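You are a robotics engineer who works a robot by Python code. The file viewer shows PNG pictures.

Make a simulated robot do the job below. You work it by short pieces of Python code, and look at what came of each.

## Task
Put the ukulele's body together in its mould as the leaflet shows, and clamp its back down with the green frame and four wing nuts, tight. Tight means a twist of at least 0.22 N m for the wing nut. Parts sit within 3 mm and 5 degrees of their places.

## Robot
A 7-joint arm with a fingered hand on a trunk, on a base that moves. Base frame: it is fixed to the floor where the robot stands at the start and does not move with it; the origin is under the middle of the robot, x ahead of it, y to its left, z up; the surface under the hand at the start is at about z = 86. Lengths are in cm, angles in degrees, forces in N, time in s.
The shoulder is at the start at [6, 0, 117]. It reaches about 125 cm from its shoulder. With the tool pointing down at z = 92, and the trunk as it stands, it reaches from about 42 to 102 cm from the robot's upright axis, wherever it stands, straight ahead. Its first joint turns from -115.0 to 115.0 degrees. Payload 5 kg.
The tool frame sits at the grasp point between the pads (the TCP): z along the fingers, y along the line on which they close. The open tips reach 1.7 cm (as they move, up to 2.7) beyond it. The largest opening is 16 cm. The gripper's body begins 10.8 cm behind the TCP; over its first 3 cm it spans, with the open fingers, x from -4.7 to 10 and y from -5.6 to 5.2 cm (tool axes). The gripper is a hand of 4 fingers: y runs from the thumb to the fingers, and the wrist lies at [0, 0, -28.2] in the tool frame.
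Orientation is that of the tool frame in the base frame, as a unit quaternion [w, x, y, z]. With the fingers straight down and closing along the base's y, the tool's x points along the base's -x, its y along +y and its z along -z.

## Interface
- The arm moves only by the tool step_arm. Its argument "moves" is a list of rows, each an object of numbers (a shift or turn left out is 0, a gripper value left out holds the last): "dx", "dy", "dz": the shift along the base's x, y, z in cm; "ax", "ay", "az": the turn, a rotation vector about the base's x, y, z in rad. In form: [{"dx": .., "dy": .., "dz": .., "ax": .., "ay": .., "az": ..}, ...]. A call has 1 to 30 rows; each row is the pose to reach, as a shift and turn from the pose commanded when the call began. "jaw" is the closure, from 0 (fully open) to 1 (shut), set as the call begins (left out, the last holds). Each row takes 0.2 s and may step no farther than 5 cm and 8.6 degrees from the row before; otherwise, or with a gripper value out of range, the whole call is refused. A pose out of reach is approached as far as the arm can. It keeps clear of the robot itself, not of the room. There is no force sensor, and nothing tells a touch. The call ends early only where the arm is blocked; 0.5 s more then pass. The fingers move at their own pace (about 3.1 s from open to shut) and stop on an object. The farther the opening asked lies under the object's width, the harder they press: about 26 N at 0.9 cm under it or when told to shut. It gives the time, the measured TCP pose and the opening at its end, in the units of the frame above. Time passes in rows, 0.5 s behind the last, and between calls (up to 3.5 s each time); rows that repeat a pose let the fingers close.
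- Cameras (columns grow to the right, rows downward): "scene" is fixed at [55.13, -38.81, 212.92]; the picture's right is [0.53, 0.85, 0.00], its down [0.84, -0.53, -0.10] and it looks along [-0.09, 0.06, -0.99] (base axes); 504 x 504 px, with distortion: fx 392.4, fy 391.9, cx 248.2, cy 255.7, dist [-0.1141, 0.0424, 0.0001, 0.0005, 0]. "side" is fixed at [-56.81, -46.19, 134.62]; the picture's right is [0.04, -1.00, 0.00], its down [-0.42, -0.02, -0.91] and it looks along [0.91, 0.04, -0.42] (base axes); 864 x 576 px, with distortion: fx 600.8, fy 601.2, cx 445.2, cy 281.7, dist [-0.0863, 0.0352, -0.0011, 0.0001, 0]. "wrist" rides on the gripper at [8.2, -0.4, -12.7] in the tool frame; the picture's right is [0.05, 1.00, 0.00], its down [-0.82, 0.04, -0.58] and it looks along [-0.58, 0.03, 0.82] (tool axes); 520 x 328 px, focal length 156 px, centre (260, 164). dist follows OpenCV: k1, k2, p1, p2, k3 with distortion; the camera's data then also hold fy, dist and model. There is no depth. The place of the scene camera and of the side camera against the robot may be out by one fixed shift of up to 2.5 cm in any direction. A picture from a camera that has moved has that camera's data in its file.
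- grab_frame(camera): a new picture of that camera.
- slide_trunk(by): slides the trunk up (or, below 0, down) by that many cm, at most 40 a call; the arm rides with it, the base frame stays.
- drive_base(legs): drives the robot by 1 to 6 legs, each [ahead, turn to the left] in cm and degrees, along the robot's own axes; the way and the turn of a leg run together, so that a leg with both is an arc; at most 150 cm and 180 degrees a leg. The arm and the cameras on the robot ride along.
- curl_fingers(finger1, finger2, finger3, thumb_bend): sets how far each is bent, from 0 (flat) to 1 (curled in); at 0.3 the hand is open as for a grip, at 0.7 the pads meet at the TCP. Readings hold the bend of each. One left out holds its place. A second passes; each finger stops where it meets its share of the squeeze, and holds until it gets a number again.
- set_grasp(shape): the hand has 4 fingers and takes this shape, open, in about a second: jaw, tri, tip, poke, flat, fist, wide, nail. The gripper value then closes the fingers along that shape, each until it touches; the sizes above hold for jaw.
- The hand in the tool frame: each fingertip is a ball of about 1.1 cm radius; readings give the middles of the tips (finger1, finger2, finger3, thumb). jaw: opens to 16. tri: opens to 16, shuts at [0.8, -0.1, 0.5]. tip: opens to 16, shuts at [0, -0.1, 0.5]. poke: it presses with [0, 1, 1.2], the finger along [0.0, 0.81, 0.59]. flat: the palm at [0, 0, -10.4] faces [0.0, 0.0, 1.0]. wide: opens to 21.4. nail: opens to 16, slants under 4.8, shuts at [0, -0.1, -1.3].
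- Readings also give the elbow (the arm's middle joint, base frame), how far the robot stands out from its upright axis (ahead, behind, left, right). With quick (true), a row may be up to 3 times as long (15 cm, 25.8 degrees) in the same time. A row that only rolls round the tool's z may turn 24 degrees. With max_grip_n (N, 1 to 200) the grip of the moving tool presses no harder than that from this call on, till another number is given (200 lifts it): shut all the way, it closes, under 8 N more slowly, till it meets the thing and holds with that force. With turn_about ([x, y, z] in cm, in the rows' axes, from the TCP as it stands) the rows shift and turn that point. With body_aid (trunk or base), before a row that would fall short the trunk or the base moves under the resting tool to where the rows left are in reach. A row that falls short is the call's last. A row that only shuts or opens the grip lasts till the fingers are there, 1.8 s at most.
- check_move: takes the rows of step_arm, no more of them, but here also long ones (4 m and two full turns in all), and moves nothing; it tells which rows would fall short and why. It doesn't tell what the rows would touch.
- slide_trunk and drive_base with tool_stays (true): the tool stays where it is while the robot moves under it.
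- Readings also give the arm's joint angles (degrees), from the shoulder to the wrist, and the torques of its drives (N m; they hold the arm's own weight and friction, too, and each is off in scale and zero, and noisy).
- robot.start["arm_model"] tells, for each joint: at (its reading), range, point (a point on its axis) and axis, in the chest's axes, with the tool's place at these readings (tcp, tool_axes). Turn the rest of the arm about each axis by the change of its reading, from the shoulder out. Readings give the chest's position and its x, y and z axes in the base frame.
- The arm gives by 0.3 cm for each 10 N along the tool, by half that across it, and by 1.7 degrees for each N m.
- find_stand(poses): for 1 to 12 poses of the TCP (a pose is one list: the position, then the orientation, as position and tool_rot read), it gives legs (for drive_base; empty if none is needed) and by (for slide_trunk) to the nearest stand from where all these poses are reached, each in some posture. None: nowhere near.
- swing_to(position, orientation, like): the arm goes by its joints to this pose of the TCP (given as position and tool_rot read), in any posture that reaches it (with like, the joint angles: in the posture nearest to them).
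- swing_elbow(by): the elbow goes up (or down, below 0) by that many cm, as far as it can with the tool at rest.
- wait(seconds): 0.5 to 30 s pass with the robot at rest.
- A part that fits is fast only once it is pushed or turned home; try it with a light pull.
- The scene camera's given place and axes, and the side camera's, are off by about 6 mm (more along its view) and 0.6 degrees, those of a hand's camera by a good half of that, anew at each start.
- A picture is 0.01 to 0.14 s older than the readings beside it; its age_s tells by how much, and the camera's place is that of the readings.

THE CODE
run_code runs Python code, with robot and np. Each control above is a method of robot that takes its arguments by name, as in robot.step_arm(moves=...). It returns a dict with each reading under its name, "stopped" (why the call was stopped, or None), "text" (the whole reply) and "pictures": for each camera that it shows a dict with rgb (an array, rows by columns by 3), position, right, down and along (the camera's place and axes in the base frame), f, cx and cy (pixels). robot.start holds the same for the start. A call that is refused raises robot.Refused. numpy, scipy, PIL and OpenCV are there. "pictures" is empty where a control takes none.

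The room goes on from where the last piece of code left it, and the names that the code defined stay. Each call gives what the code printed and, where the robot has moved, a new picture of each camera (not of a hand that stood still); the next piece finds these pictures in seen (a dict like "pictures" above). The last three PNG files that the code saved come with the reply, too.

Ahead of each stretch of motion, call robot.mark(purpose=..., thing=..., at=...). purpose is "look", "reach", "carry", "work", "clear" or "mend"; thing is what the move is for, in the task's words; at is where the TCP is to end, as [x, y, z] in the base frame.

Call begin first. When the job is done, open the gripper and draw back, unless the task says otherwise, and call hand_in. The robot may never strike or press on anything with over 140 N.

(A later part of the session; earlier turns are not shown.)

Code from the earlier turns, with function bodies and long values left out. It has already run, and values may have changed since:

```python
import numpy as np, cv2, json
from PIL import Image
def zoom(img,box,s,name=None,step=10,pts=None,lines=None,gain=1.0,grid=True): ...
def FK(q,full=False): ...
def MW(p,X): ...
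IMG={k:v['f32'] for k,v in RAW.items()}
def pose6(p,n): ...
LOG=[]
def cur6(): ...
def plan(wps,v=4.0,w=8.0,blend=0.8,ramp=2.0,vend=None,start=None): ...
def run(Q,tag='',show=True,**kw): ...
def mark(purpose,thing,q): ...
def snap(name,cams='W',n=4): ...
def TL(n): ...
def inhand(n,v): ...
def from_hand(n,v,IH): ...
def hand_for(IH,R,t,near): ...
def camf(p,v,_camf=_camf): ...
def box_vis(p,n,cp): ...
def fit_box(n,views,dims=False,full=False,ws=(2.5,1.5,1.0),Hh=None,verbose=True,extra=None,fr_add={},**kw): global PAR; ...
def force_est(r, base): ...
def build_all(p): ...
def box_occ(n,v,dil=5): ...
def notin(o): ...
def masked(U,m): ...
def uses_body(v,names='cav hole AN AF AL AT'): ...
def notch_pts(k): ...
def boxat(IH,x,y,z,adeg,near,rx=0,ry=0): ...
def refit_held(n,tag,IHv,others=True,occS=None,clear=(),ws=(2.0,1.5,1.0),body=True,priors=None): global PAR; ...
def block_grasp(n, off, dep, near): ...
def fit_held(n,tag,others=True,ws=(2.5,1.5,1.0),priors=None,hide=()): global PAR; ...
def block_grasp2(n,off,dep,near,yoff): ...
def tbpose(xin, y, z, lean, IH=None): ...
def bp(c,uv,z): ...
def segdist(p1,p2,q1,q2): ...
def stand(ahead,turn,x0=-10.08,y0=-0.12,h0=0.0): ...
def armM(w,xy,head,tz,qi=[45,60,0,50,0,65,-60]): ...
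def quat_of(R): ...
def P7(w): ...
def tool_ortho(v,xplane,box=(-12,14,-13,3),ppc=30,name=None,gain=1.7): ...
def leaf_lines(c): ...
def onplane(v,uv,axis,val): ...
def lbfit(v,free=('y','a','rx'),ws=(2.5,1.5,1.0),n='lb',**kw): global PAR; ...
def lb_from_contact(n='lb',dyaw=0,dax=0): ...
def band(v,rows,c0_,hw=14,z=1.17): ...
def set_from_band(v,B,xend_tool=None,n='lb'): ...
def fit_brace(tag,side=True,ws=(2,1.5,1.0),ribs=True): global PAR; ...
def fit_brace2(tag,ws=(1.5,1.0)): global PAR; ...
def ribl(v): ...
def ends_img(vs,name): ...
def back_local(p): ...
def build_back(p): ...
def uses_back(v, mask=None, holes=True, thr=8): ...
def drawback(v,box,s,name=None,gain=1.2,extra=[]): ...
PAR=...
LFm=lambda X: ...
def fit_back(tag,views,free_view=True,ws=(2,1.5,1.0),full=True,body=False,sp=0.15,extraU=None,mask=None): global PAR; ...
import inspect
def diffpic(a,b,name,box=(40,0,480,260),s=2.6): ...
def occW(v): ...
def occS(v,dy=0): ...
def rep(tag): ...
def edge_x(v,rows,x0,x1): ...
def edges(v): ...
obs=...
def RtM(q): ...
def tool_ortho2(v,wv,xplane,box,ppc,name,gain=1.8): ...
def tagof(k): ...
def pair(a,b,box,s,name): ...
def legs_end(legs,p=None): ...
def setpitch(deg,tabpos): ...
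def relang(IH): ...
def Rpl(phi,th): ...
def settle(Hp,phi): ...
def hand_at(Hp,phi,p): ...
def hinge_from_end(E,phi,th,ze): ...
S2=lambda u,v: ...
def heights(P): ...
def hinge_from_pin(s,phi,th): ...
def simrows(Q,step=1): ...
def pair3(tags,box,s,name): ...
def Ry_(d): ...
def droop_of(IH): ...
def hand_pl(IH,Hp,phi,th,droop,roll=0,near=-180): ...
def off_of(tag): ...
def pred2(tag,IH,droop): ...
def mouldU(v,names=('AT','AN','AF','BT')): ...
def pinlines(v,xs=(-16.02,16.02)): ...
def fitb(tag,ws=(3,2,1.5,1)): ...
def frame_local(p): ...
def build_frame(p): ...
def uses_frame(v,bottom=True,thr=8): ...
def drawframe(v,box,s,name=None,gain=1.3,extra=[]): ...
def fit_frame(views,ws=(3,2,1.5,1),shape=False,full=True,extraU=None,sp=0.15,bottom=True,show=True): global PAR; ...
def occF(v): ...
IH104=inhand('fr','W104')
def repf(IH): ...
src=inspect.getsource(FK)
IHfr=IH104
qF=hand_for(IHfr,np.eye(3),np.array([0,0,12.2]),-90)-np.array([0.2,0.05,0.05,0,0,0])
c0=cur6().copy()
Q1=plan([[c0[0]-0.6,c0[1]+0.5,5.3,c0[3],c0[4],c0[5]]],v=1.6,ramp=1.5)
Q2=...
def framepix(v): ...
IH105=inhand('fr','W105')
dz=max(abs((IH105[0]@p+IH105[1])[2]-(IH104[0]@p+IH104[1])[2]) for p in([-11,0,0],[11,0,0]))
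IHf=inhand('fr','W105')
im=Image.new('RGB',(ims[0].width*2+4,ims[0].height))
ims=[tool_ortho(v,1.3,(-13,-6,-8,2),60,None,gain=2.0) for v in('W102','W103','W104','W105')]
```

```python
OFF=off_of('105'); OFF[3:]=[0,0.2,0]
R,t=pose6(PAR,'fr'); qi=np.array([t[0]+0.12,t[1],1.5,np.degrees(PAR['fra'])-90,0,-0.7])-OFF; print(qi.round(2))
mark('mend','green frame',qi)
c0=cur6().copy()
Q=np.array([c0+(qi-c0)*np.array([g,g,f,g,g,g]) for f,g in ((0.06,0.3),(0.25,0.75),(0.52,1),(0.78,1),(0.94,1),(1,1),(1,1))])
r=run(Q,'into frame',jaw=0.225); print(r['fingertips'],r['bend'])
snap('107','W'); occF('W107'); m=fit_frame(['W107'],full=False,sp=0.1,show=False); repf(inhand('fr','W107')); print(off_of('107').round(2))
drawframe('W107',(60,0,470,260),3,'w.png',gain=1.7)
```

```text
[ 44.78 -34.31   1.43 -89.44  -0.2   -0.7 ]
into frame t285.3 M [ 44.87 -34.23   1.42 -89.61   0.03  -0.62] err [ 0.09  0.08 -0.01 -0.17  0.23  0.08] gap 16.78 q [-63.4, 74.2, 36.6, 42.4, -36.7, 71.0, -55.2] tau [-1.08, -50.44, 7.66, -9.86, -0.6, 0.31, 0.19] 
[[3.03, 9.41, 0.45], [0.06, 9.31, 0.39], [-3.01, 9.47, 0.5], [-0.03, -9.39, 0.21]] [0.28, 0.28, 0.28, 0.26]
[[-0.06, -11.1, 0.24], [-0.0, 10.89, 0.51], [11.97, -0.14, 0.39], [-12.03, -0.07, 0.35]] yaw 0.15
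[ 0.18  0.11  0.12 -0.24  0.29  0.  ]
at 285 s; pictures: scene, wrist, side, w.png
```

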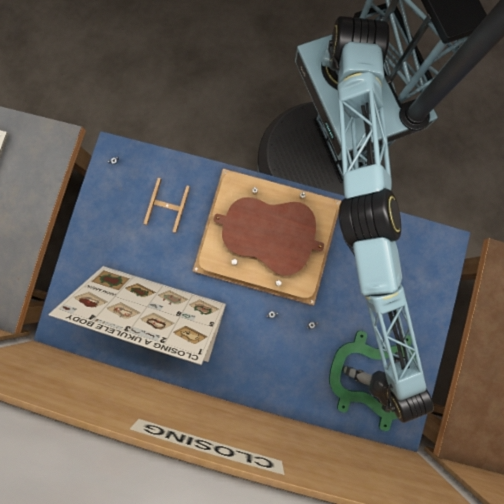

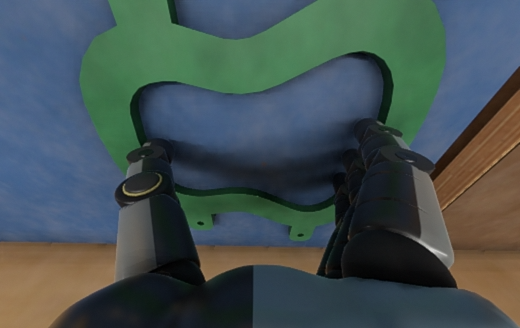

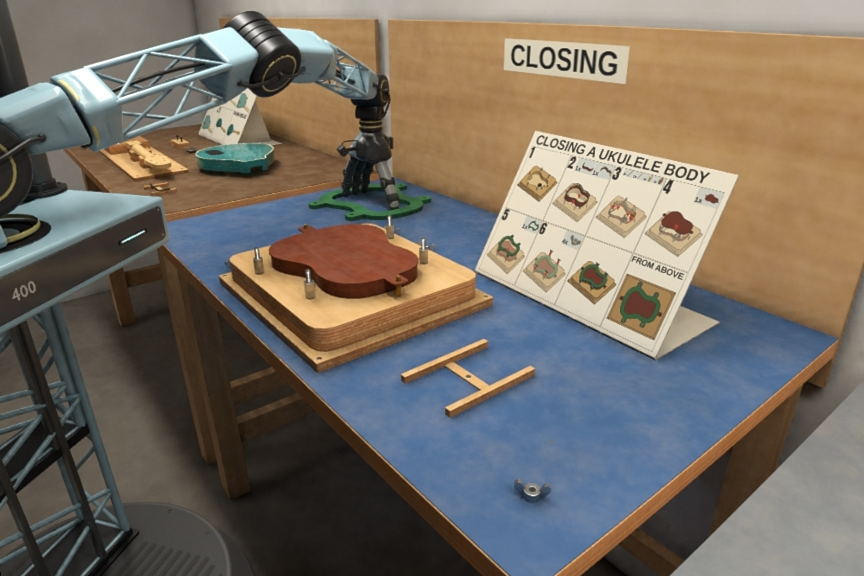

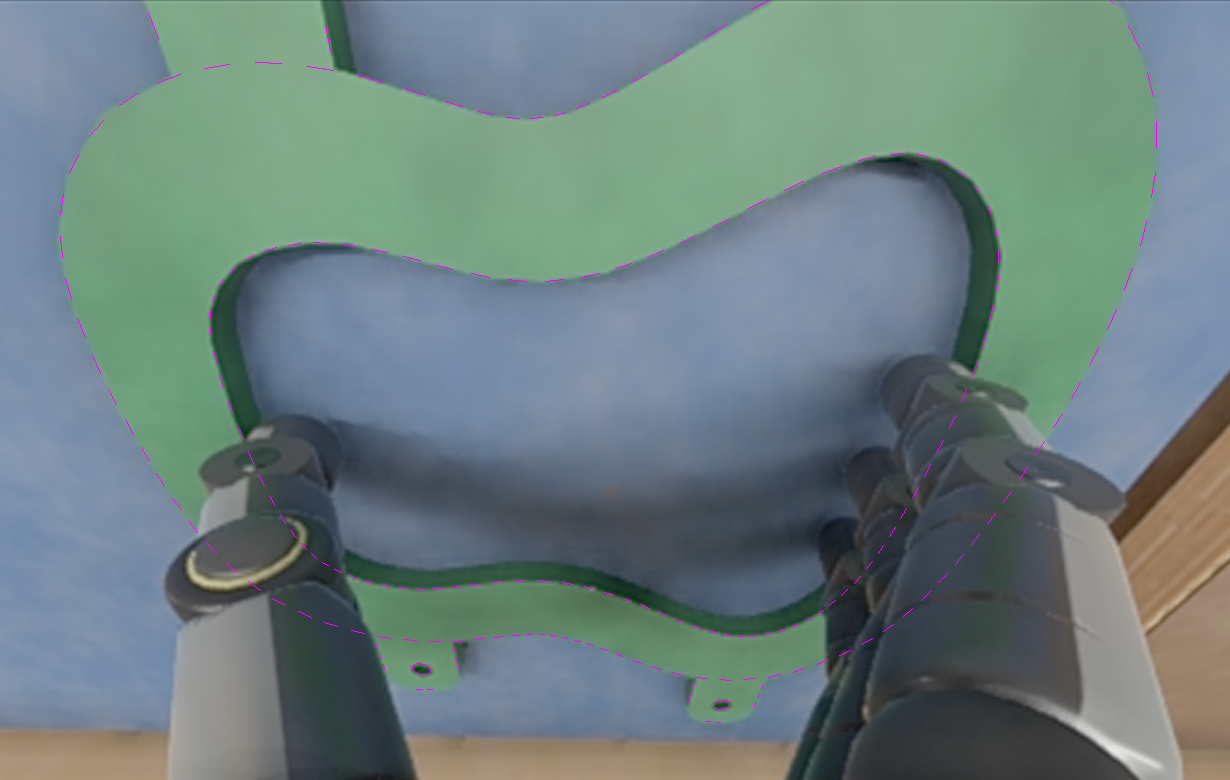

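```python
c0=cur6().copy(); qa=c0+[0,0,-0.33,0,0,0.4]; qb=c0+[-0.15,0,-0.62,0,0,1.1]
r=run(np.array([qa,qa]),'touch'); print(r['fingertips'],r['bend'])
r=run(np.array([qb]*4),'spread2',jaw=0.075); print(r['fingertips'],r['bend'])
snap('108','WS'); occF('W108'); m=fit_frame(['W108'],full=False,sp=0.1,show=False); IH108=inhand('fr','W108'); repf(IH108); print(off_of('108').round(2))
drawframe('W108',(60,0,470,260),3,'w.png',gain=1.7); zoom(IMG['S108'],(330,150,420,225),12,'s.png',gain=1.8,grid=False)
```

```text
touch t286.2 M [ 44.81 -34.27   1.42 -89.45  -0.01  -0.26] err [ 0.03  0.04  0.32 -0.01  0.19  0.04] gap 16.45 q [-63.7, 74.3, 36.3, 42.1, -36.9, 71.1, -55.3] tau [-1.09, -46.86, 6.21, -9.53, -0.67, 0.44, 0.14] 
[[2.94, 9.26, 0.41], [-0.07, 9.36, 0.44], [-3.0, 9.27, 0.42], [-0.01, -9.5, 0.28]] [0.28, 0.28, 0.29, 0.27]
spread2 t287.5 M [ 44.43 -34.25   1.1  -89.45  -0.26   1.39] err [-0.2   0.06  0.29 -0.01 -0.06  0.99] gap 19.89 q [-64.3, 74.6, 35.5, 41.5, -37.6, 71.8, -54.9] tau [-2.29, -48.17, 7.06, -9.31, 0.41, -0.51, 0.07] 
[[3.02, 10.21, -0.23], [0.03, 10.3, -0.2], [-3.0, 10.11, -0.3], [0.01, -9.8, -0.16]] [0.22, 0.21, 0.22, 0.06]
[[0.05, -10.76, 0.19], [0.02, 11.24, -0.31], [12.04, 0.26, -0.1], [-11.96, 0.22, -0.02]] yaw -0.09
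[-0.09 -0.01  0.31 -0.05 -0.01  0.9 ]
at 287 s; pictures: scene, wrist, side, w.png, s.png
```

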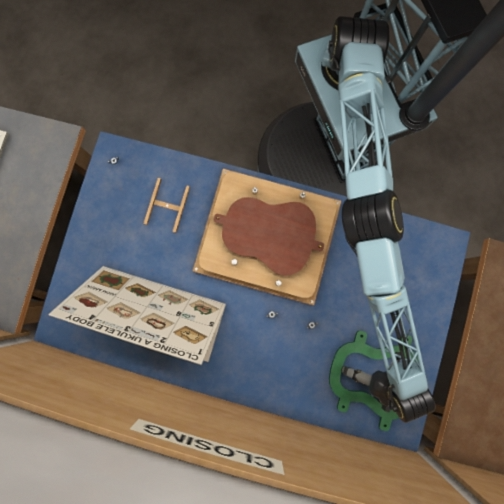

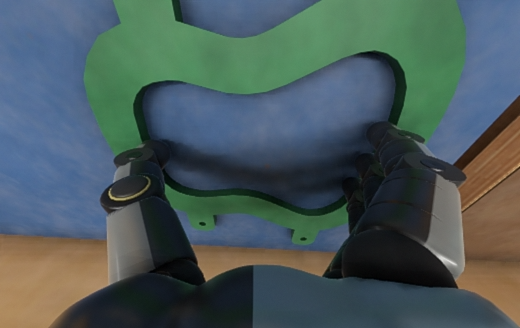

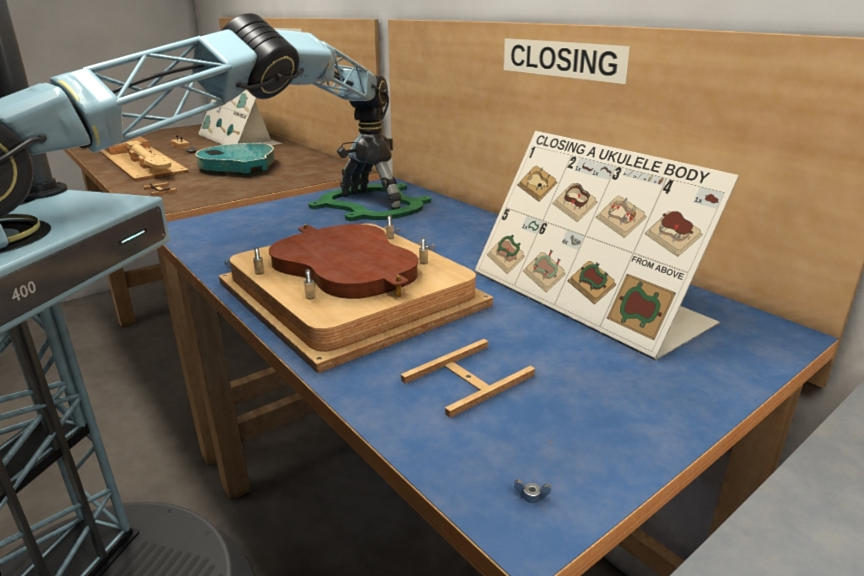

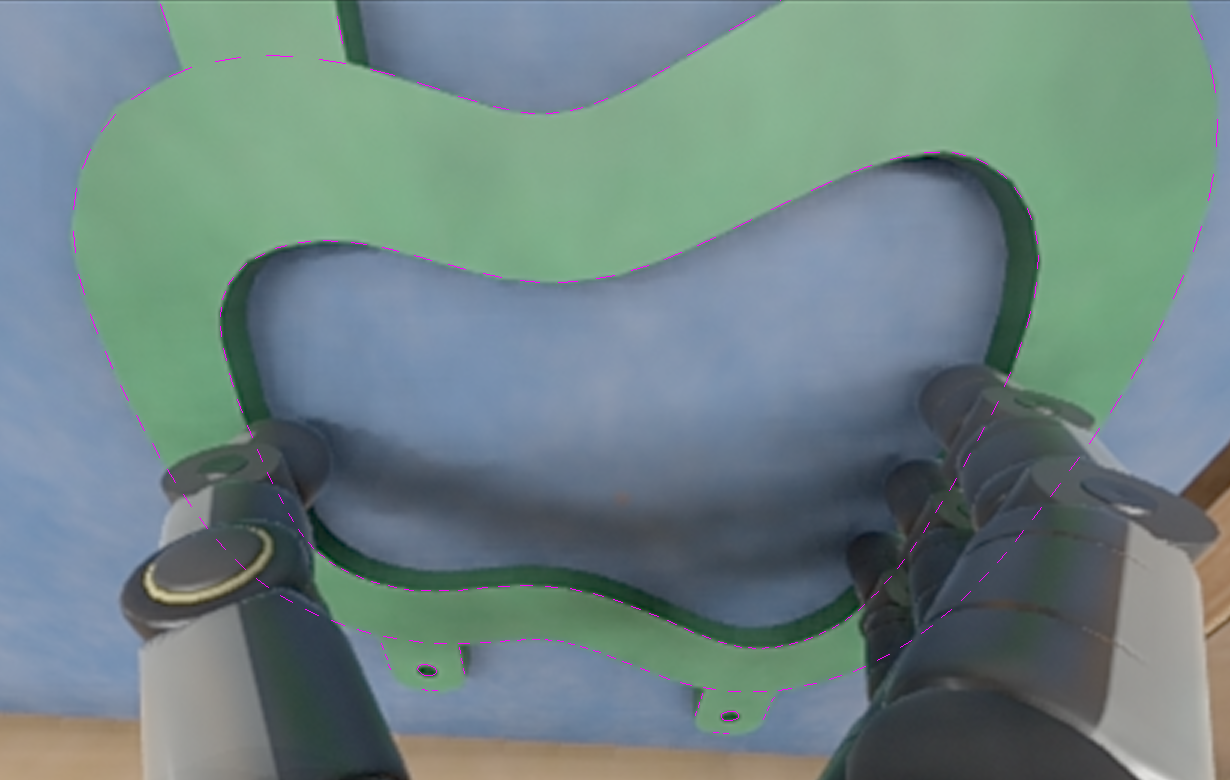

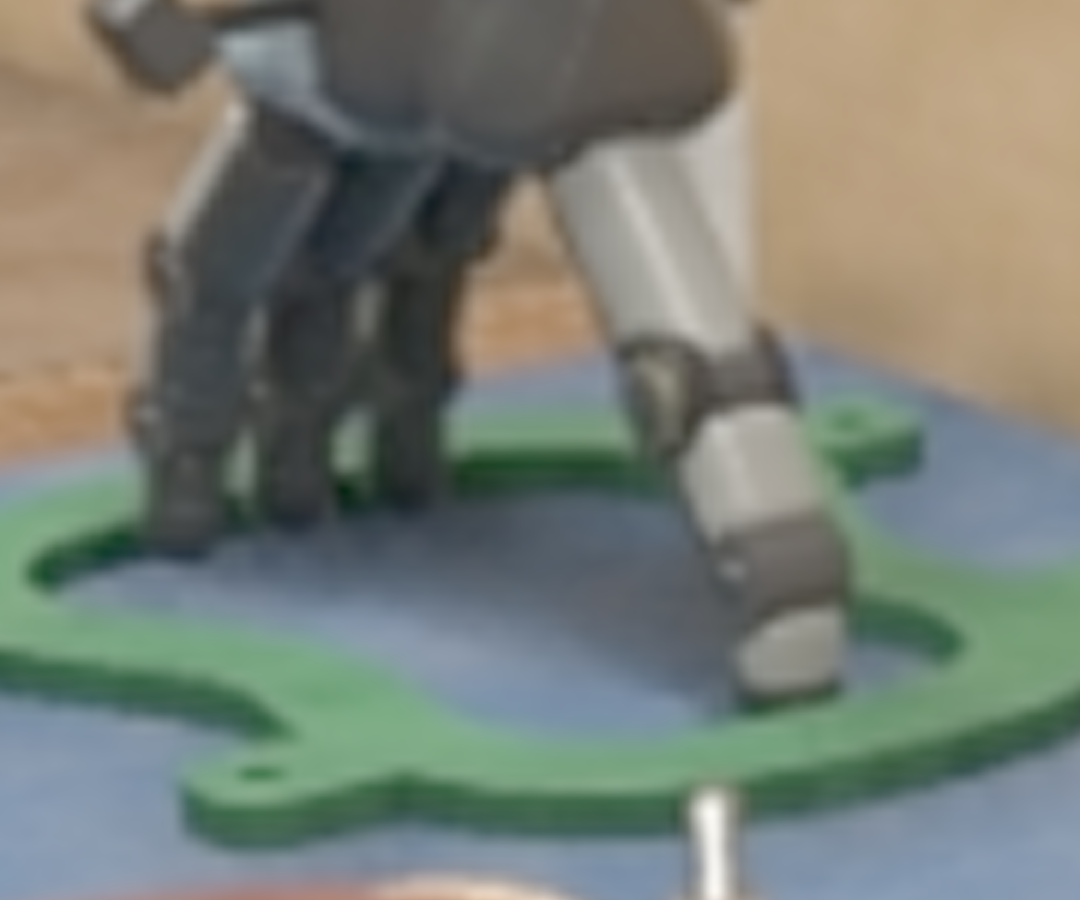

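```python
c0=cur6().copy(); qa=c0+[0,0,-0.3,0,0,-2.8]
r=run(np.array([c0+(qa-c0)*0.5,qa,qa,qa]),'thumb down'); print(r['fingertips'],r['bend'],force_est(r,LOG[-5]).round(1))
snap('109','WS'); occF('W109'); m=fit_frame(['W109'],full=False,sp=0.1,show=False); IH109=inhand('fr','W109'); repf(IH109); print(off_of('109').round(2))
diffpic('W108','W109','w.png'); zoom(IMG['S109'],(330,150,420,225),12,'s.png',gain=1.8,grid=False)
```

```text
thumb down t288.8 M [ 44.71 -34.08   0.99 -89.2   -0.17  -0.46] err [0.09 0.23 0.48 0.24 0.03 1.94] gap 19.59 q [-62.8, 74.5, 38.0, 43.0, -38.6, 70.8, -54.9] tau [1.43, -46.22, 6.17, -9.93, -0.34, 0.2, 0.13] 
[[3.04, 10.04, -0.11], [-0.01, 10.16, -0.18], [-3.0, 10.0, -0.09], [0.01, -9.8, -0.16]] [0.23, 0.22, 0.24, 0.08] [-1.8 -0.1  6.2]
[[0.01, -10.94, -0.24], [0.03, 11.06, -0.13], [12.02, 0.06, -0.22], [-11.98, 0.07, -0.15]] yaw 0.03
[0.09 0.14 0.48 0.23 0.03 2.11]
at 289 s; pictures: scene, wrist, side, w.png, s.png
```

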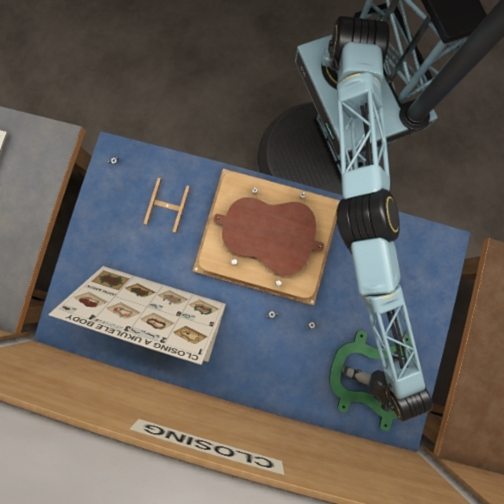

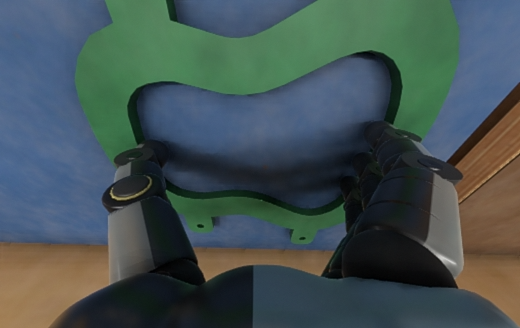

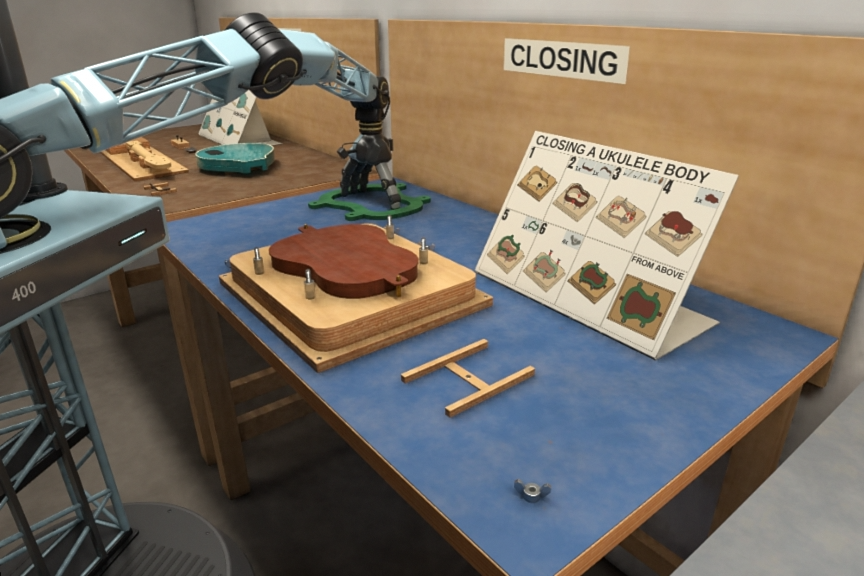

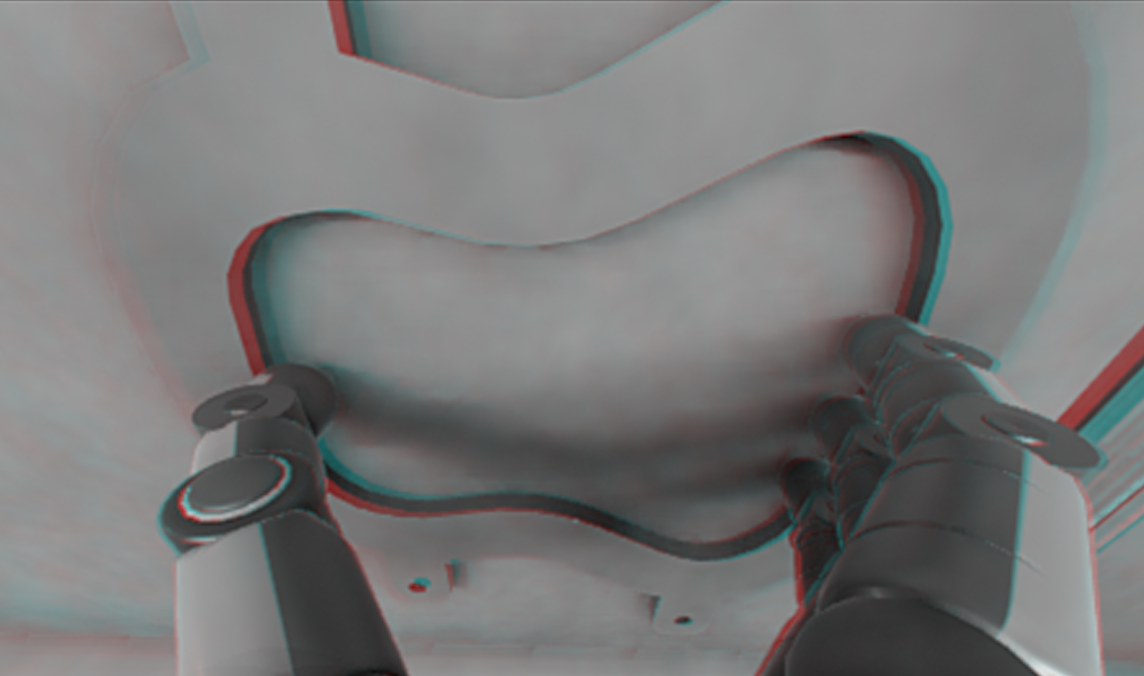

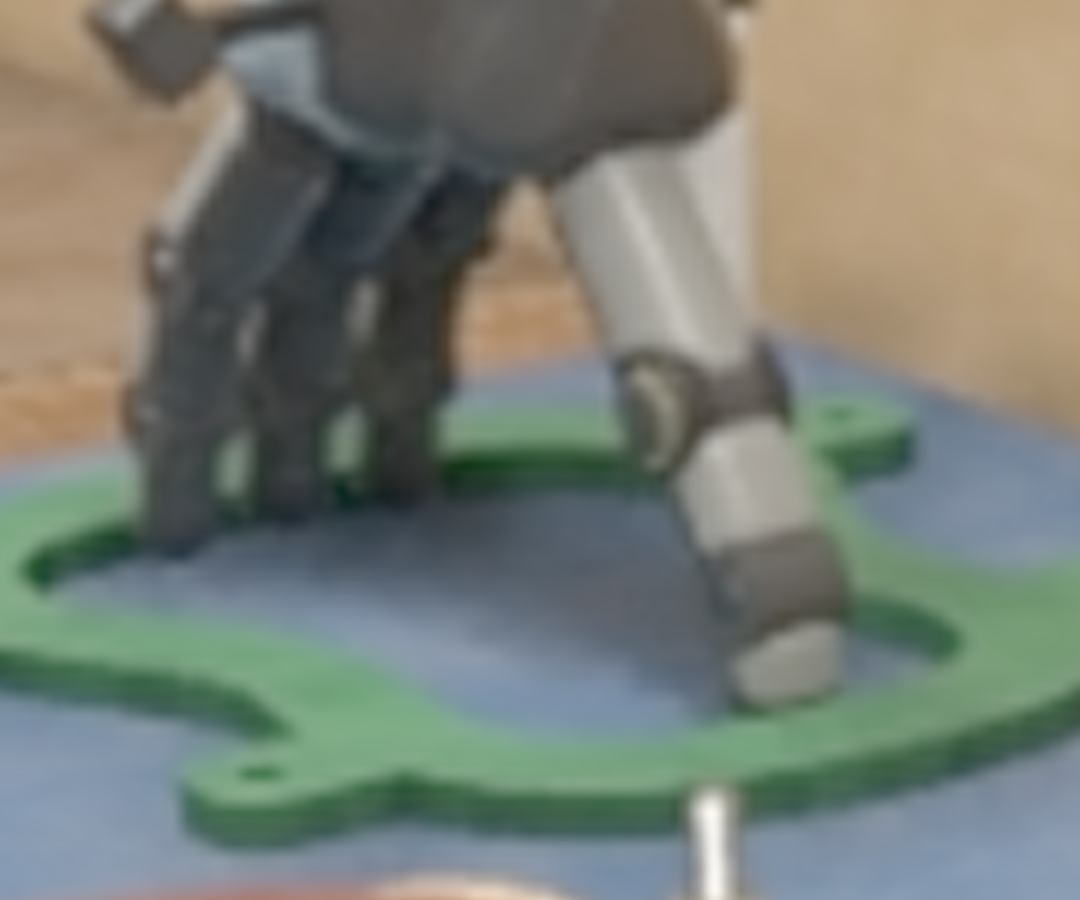

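```python
c0=cur6().copy(); q1=c0+[0,0,2.8,0,0,2.0]
mark('carry','green frame',[0,0,9.5])
Q=np.array([c0+(q1-c0)*np.array([g,g,f,g,g,g]) for f,g in ((0.1,0.6),(0.27,1),(0.56,1),(0.85,1),(1,1),(1,1))])
r=run(Q,'lift frame2'); print(r['fingertips'],r['bend'])
snap('110','WS'); occF('W110'); from_hand('fr','W110',IH109); m=fit_frame(['W110'],sp=0.01,show=False); IH110=inhand('fr','W110'); repf(IH109); repf(IH110)
diffpic('W109','W110','w.png'); drawframe('S110',(300,150,440,230),8.5,'s.png')
```

```text
lift frame2 t290.4 M [ 44.79 -34.09   3.26 -89.35  -0.23  -0.61] err [ 0.16  0.22 -0.05  0.09 -0.03 -0.21] gap 19.19 q [-62.7, 73.1, 38.2, 43.0, -37.9, 72.1, -55.1] tau [-0.35, -53.81, 9.63, -11.4, -0.41, 0.38, 0.16] 
[[2.97, 10.12, -0.15], [-0.02, 10.2, -0.22], [-3.01, 10.03, -0.16], [-0.02, -9.75, -0.05]] [0.23, 0.22, 0.23, 0.14]
[[0.01, -10.94, -0.24], [0.03, 11.06, -0.13], [12.02, 0.06, -0.22], [-11.98, 0.07, -0.15]] yaw 0.03
[[0.01, -10.86, -0.16], [0.02, 11.14, -0.16], [12.02, 0.14, -0.18], [-11.98, 0.14, -0.13]] yaw 0.01
at 290 s; pictures: scene, wrist, side, w.png, s.png
```

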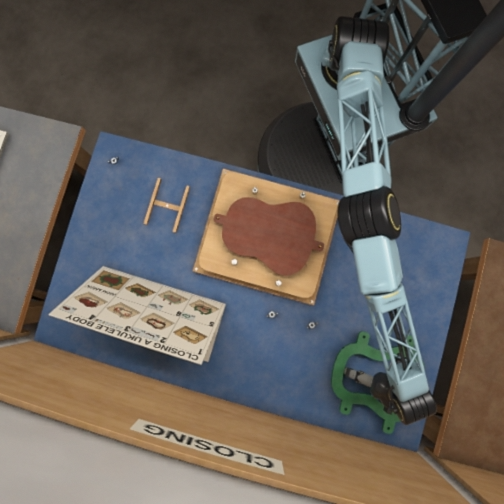

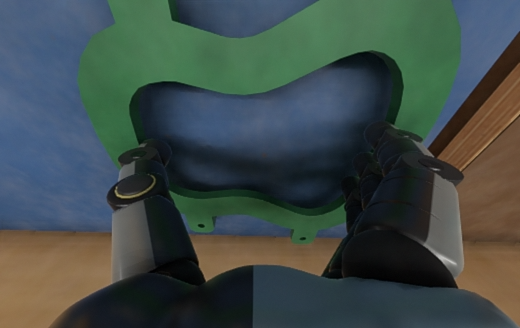

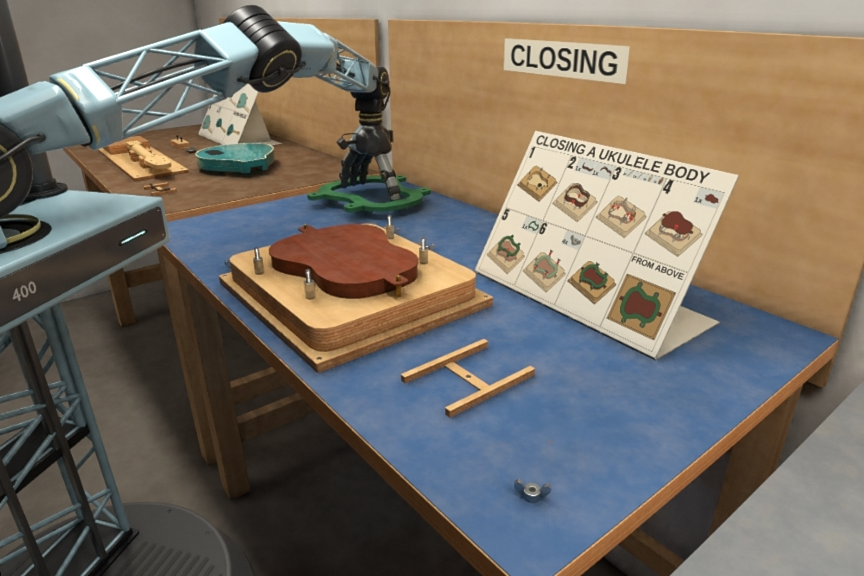

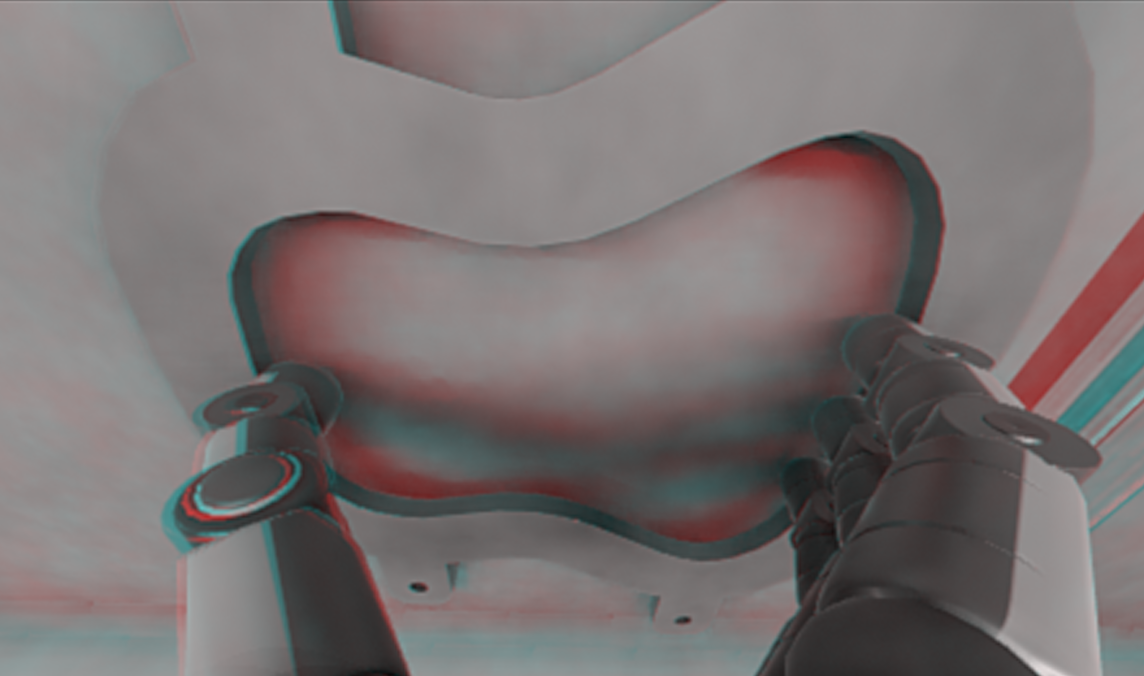

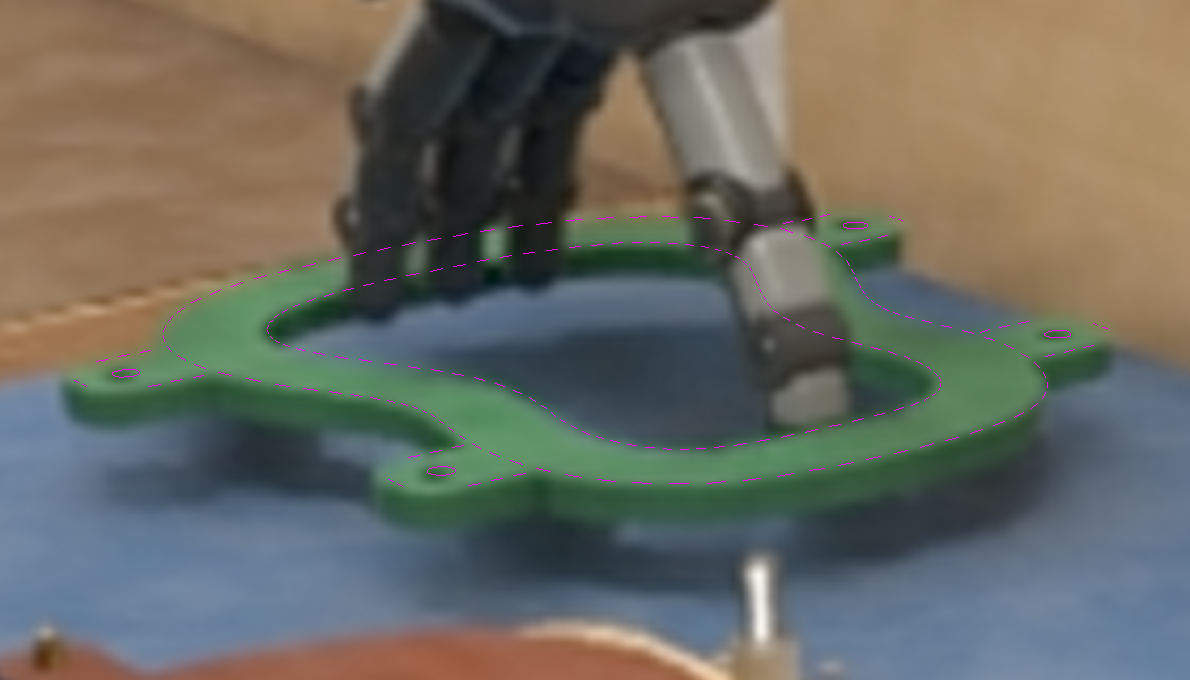

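```python
IHfr=IH110
qF=hand_for(IHfr,np.eye(3),np.array([0,0,12.2]),-90)-np.array([0.2,0.05,0.05,0,0,0]); print(qF.round(2))
c0=cur6().copy()
Q1=plan([[42.5,-26.0,4.4,-89.8,-0.1,-0.2]],v=2.2,ramp=2.5)
Q2=plan([[40.5,-22.5,9.3,-89.9,0,0],[33,-17.5,13.0,-90,0,0],[5,-2.6,13.3,*qF[3:]],qF],v=3.0,w=6,blend=1.1,ramp=4,start=Q1[-1])
print(len(Q1),len(Q2)); print(Q2.round(1)[:,:3].tolist())
r=run(np.vstack([Q1,Q1[-1:]]),'low carry'); print(r['fingertips'],r['bend']); snap('111','W',3)
print('pix diff',np.abs(framepix('W111')-framepix('W110'))[0:130,100:420].mean(),np.abs(framepix('W104')-framepix('W105'))[0:130,100:420].mean())
occF('W111'); from_hand('fr','W111',IH110); m=fit_frame(['W111'],sp=0.01,show=False); IH111=inhand('fr','W111'); repf(IH110); repf(IH111)
dz=max(abs((IH111[0]@p+IH111[1])[2]-(IH110[0]@p+IH110[1])[2]) for p in([-11,0,0],[11,0,0])); print('dz',dz)
diffpic('W110','W111','w.png')
```

```text
[ -0.34  -0.07  11.99 -90.01  -0.12  -0.  ]
7 22
[[42.4, -25.8, 4.7], [42.0, -25.2, 5.5], [41.3, -24.1, 6.9], [40.0, -22.7, 8.6], [38.2, -21.1, 10.2], [35.9, -19.5, 11.4], [33.6, -18.0, 12.3], [31.0, -16.5, 12.8], [28.5, -15.1, 13.0], [25.8, -13.7, 13.1], [23.2, -12.3, 13.1], [20.6, -10.9, 13.1], [18.0, -9.5, 13.2], [15.4, -8.1, 13.2], [12.8, -6.7, 13.2], [10.2, -5.3, 13.2], [7.5, -4.0, 13.2], [4.9, -2.6, 13.0], [2.6, -1.5, 12.6], [1.0, -0.7, 12.3], [-0.0, -0.2, 12.1], [-0.3, -0.1, 12.0]]
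low carry t292.2 M [ 42.74 -25.89   4.43 -89.61  -0.11  -0.3 ] err [ 0.24  0.11  0.03  0.19 -0.01 -0.1 ] gap 19.19 q [-56.8, 61.6, 37.7, 68.7, -37.5, 61.3, -46.5] tau [-0.71, -47.67, 10.09, -11.11, -0.42, 0.28, 0.13] 
[[2.97, 10.12, -0.15], [-0.02, 10.2, -0.22], [-3.01, 10.03, -0.16], [0.0, -9.68, -0.03]] [0.23, 0.22, 0.23, 0.14]
pix diff 0.006728017 0.058163017
[[0.01, -10.86, -0.16], [0.02, 11.14, -0.16], [12.02, 0.14, -0.18], [-11.98, 0.14, -0.13]] yaw 0.01
[[0.01, -10.85, -0.15], [0.01, 11.15, -0.16], [12.01, 0.15, -0.18], [-11.99, 0.14, -0.13]] yaw -0.01
dz 0.004871697689751903
at 292 s; pictures: scene, wrist, side, w.png
```

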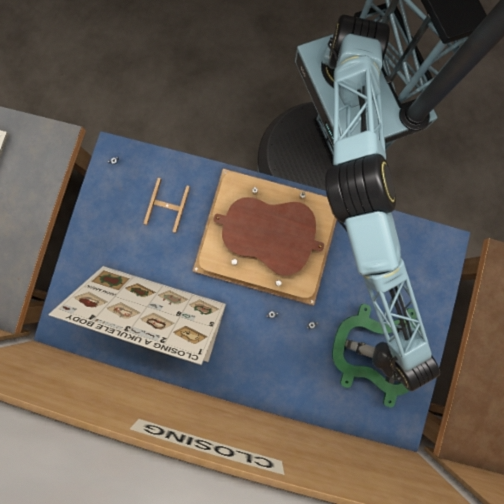

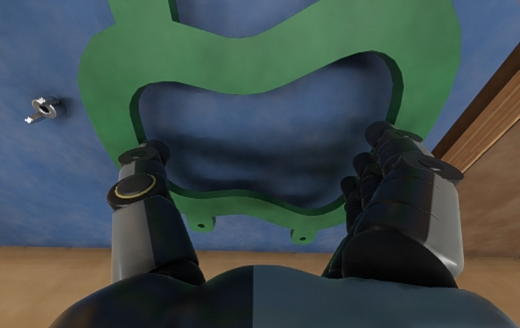

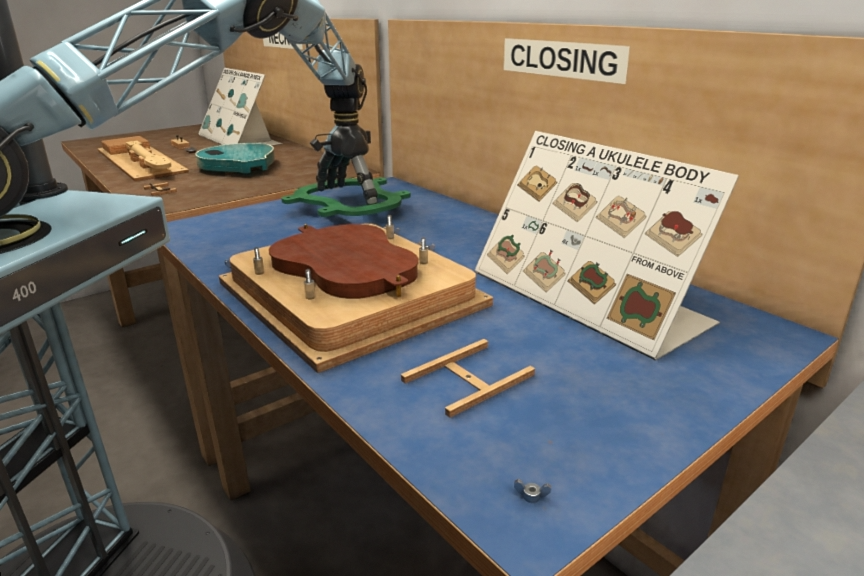

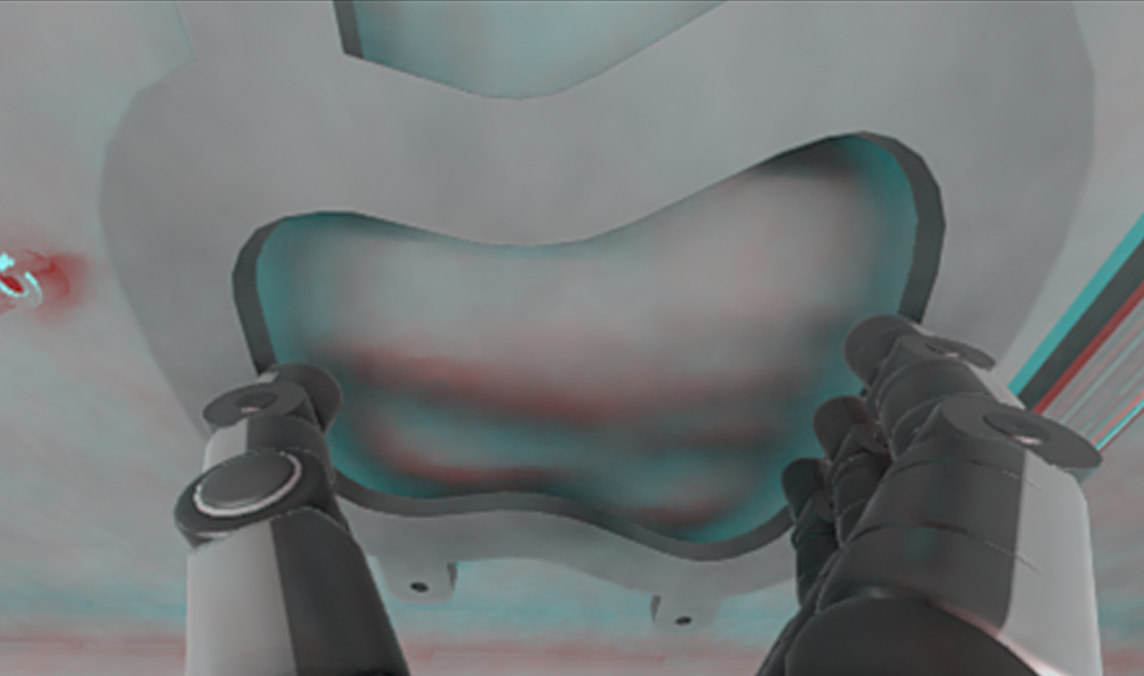

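```python
r=run(np.vstack([Q2,Q2[-1:],Q2[-1:]]),'over studs'); print(r['fingertips'])
snap('112','WSC'); IHfr=IH111; from_hand('fr','W112',IHfr); print(pose6(PAR,'fr')[1].round(2),np.degrees([PAR['fra'],PAR['frrx'],PAR['frry']]).round(2))
STUD=obs[:4,:2].copy()
def studlines(v,zs=(8.4,10.49),r=0.35):
    c=camf(PAR,v); a=np.linspace(0,2*np.pi,13); return [(c.proj(MW(PAR,np.c_[x+r*np.cos(a),y+r*np.sin(a),0*a+z])),(0,255,255)) for x,y in STUD for z in zs]
drawframe('W112',(60,0,470,260),3,'w.png',gain=1.5,extra=studlines('W112')); drawframe('S112',(240,190,450,310),5.8,'s.png',extra=studlines('S112')); drawframe('C112',(200,170,340,300),8,'c.png',extra=studlines('C112'))
```

```text
over studs t297.0 M [ -0.34   0.23  12.04 -89.97   0.06   0.15] err [0.01 0.29 0.05 0.04 0.18 0.15] gap 19.19 q [-4.2, 29.0, 45.8, 123.4, -32.8, 40.3, -70.9] tau [-0.84, -26.48, 6.45, -8.97, -0.54, 0.51, 0.28] 
[[2.97, 10.12, -0.15], [-0.02, 10.2, -0.22], [-2.95, 10.14, -0.19], [0.0, -9.68, -0.03]]
[ 0.03  0.02 12.23] [0.14 0.26 0.08]
at 297 s; pictures: scene, wrist, side, w.png, s.png, c.png
```

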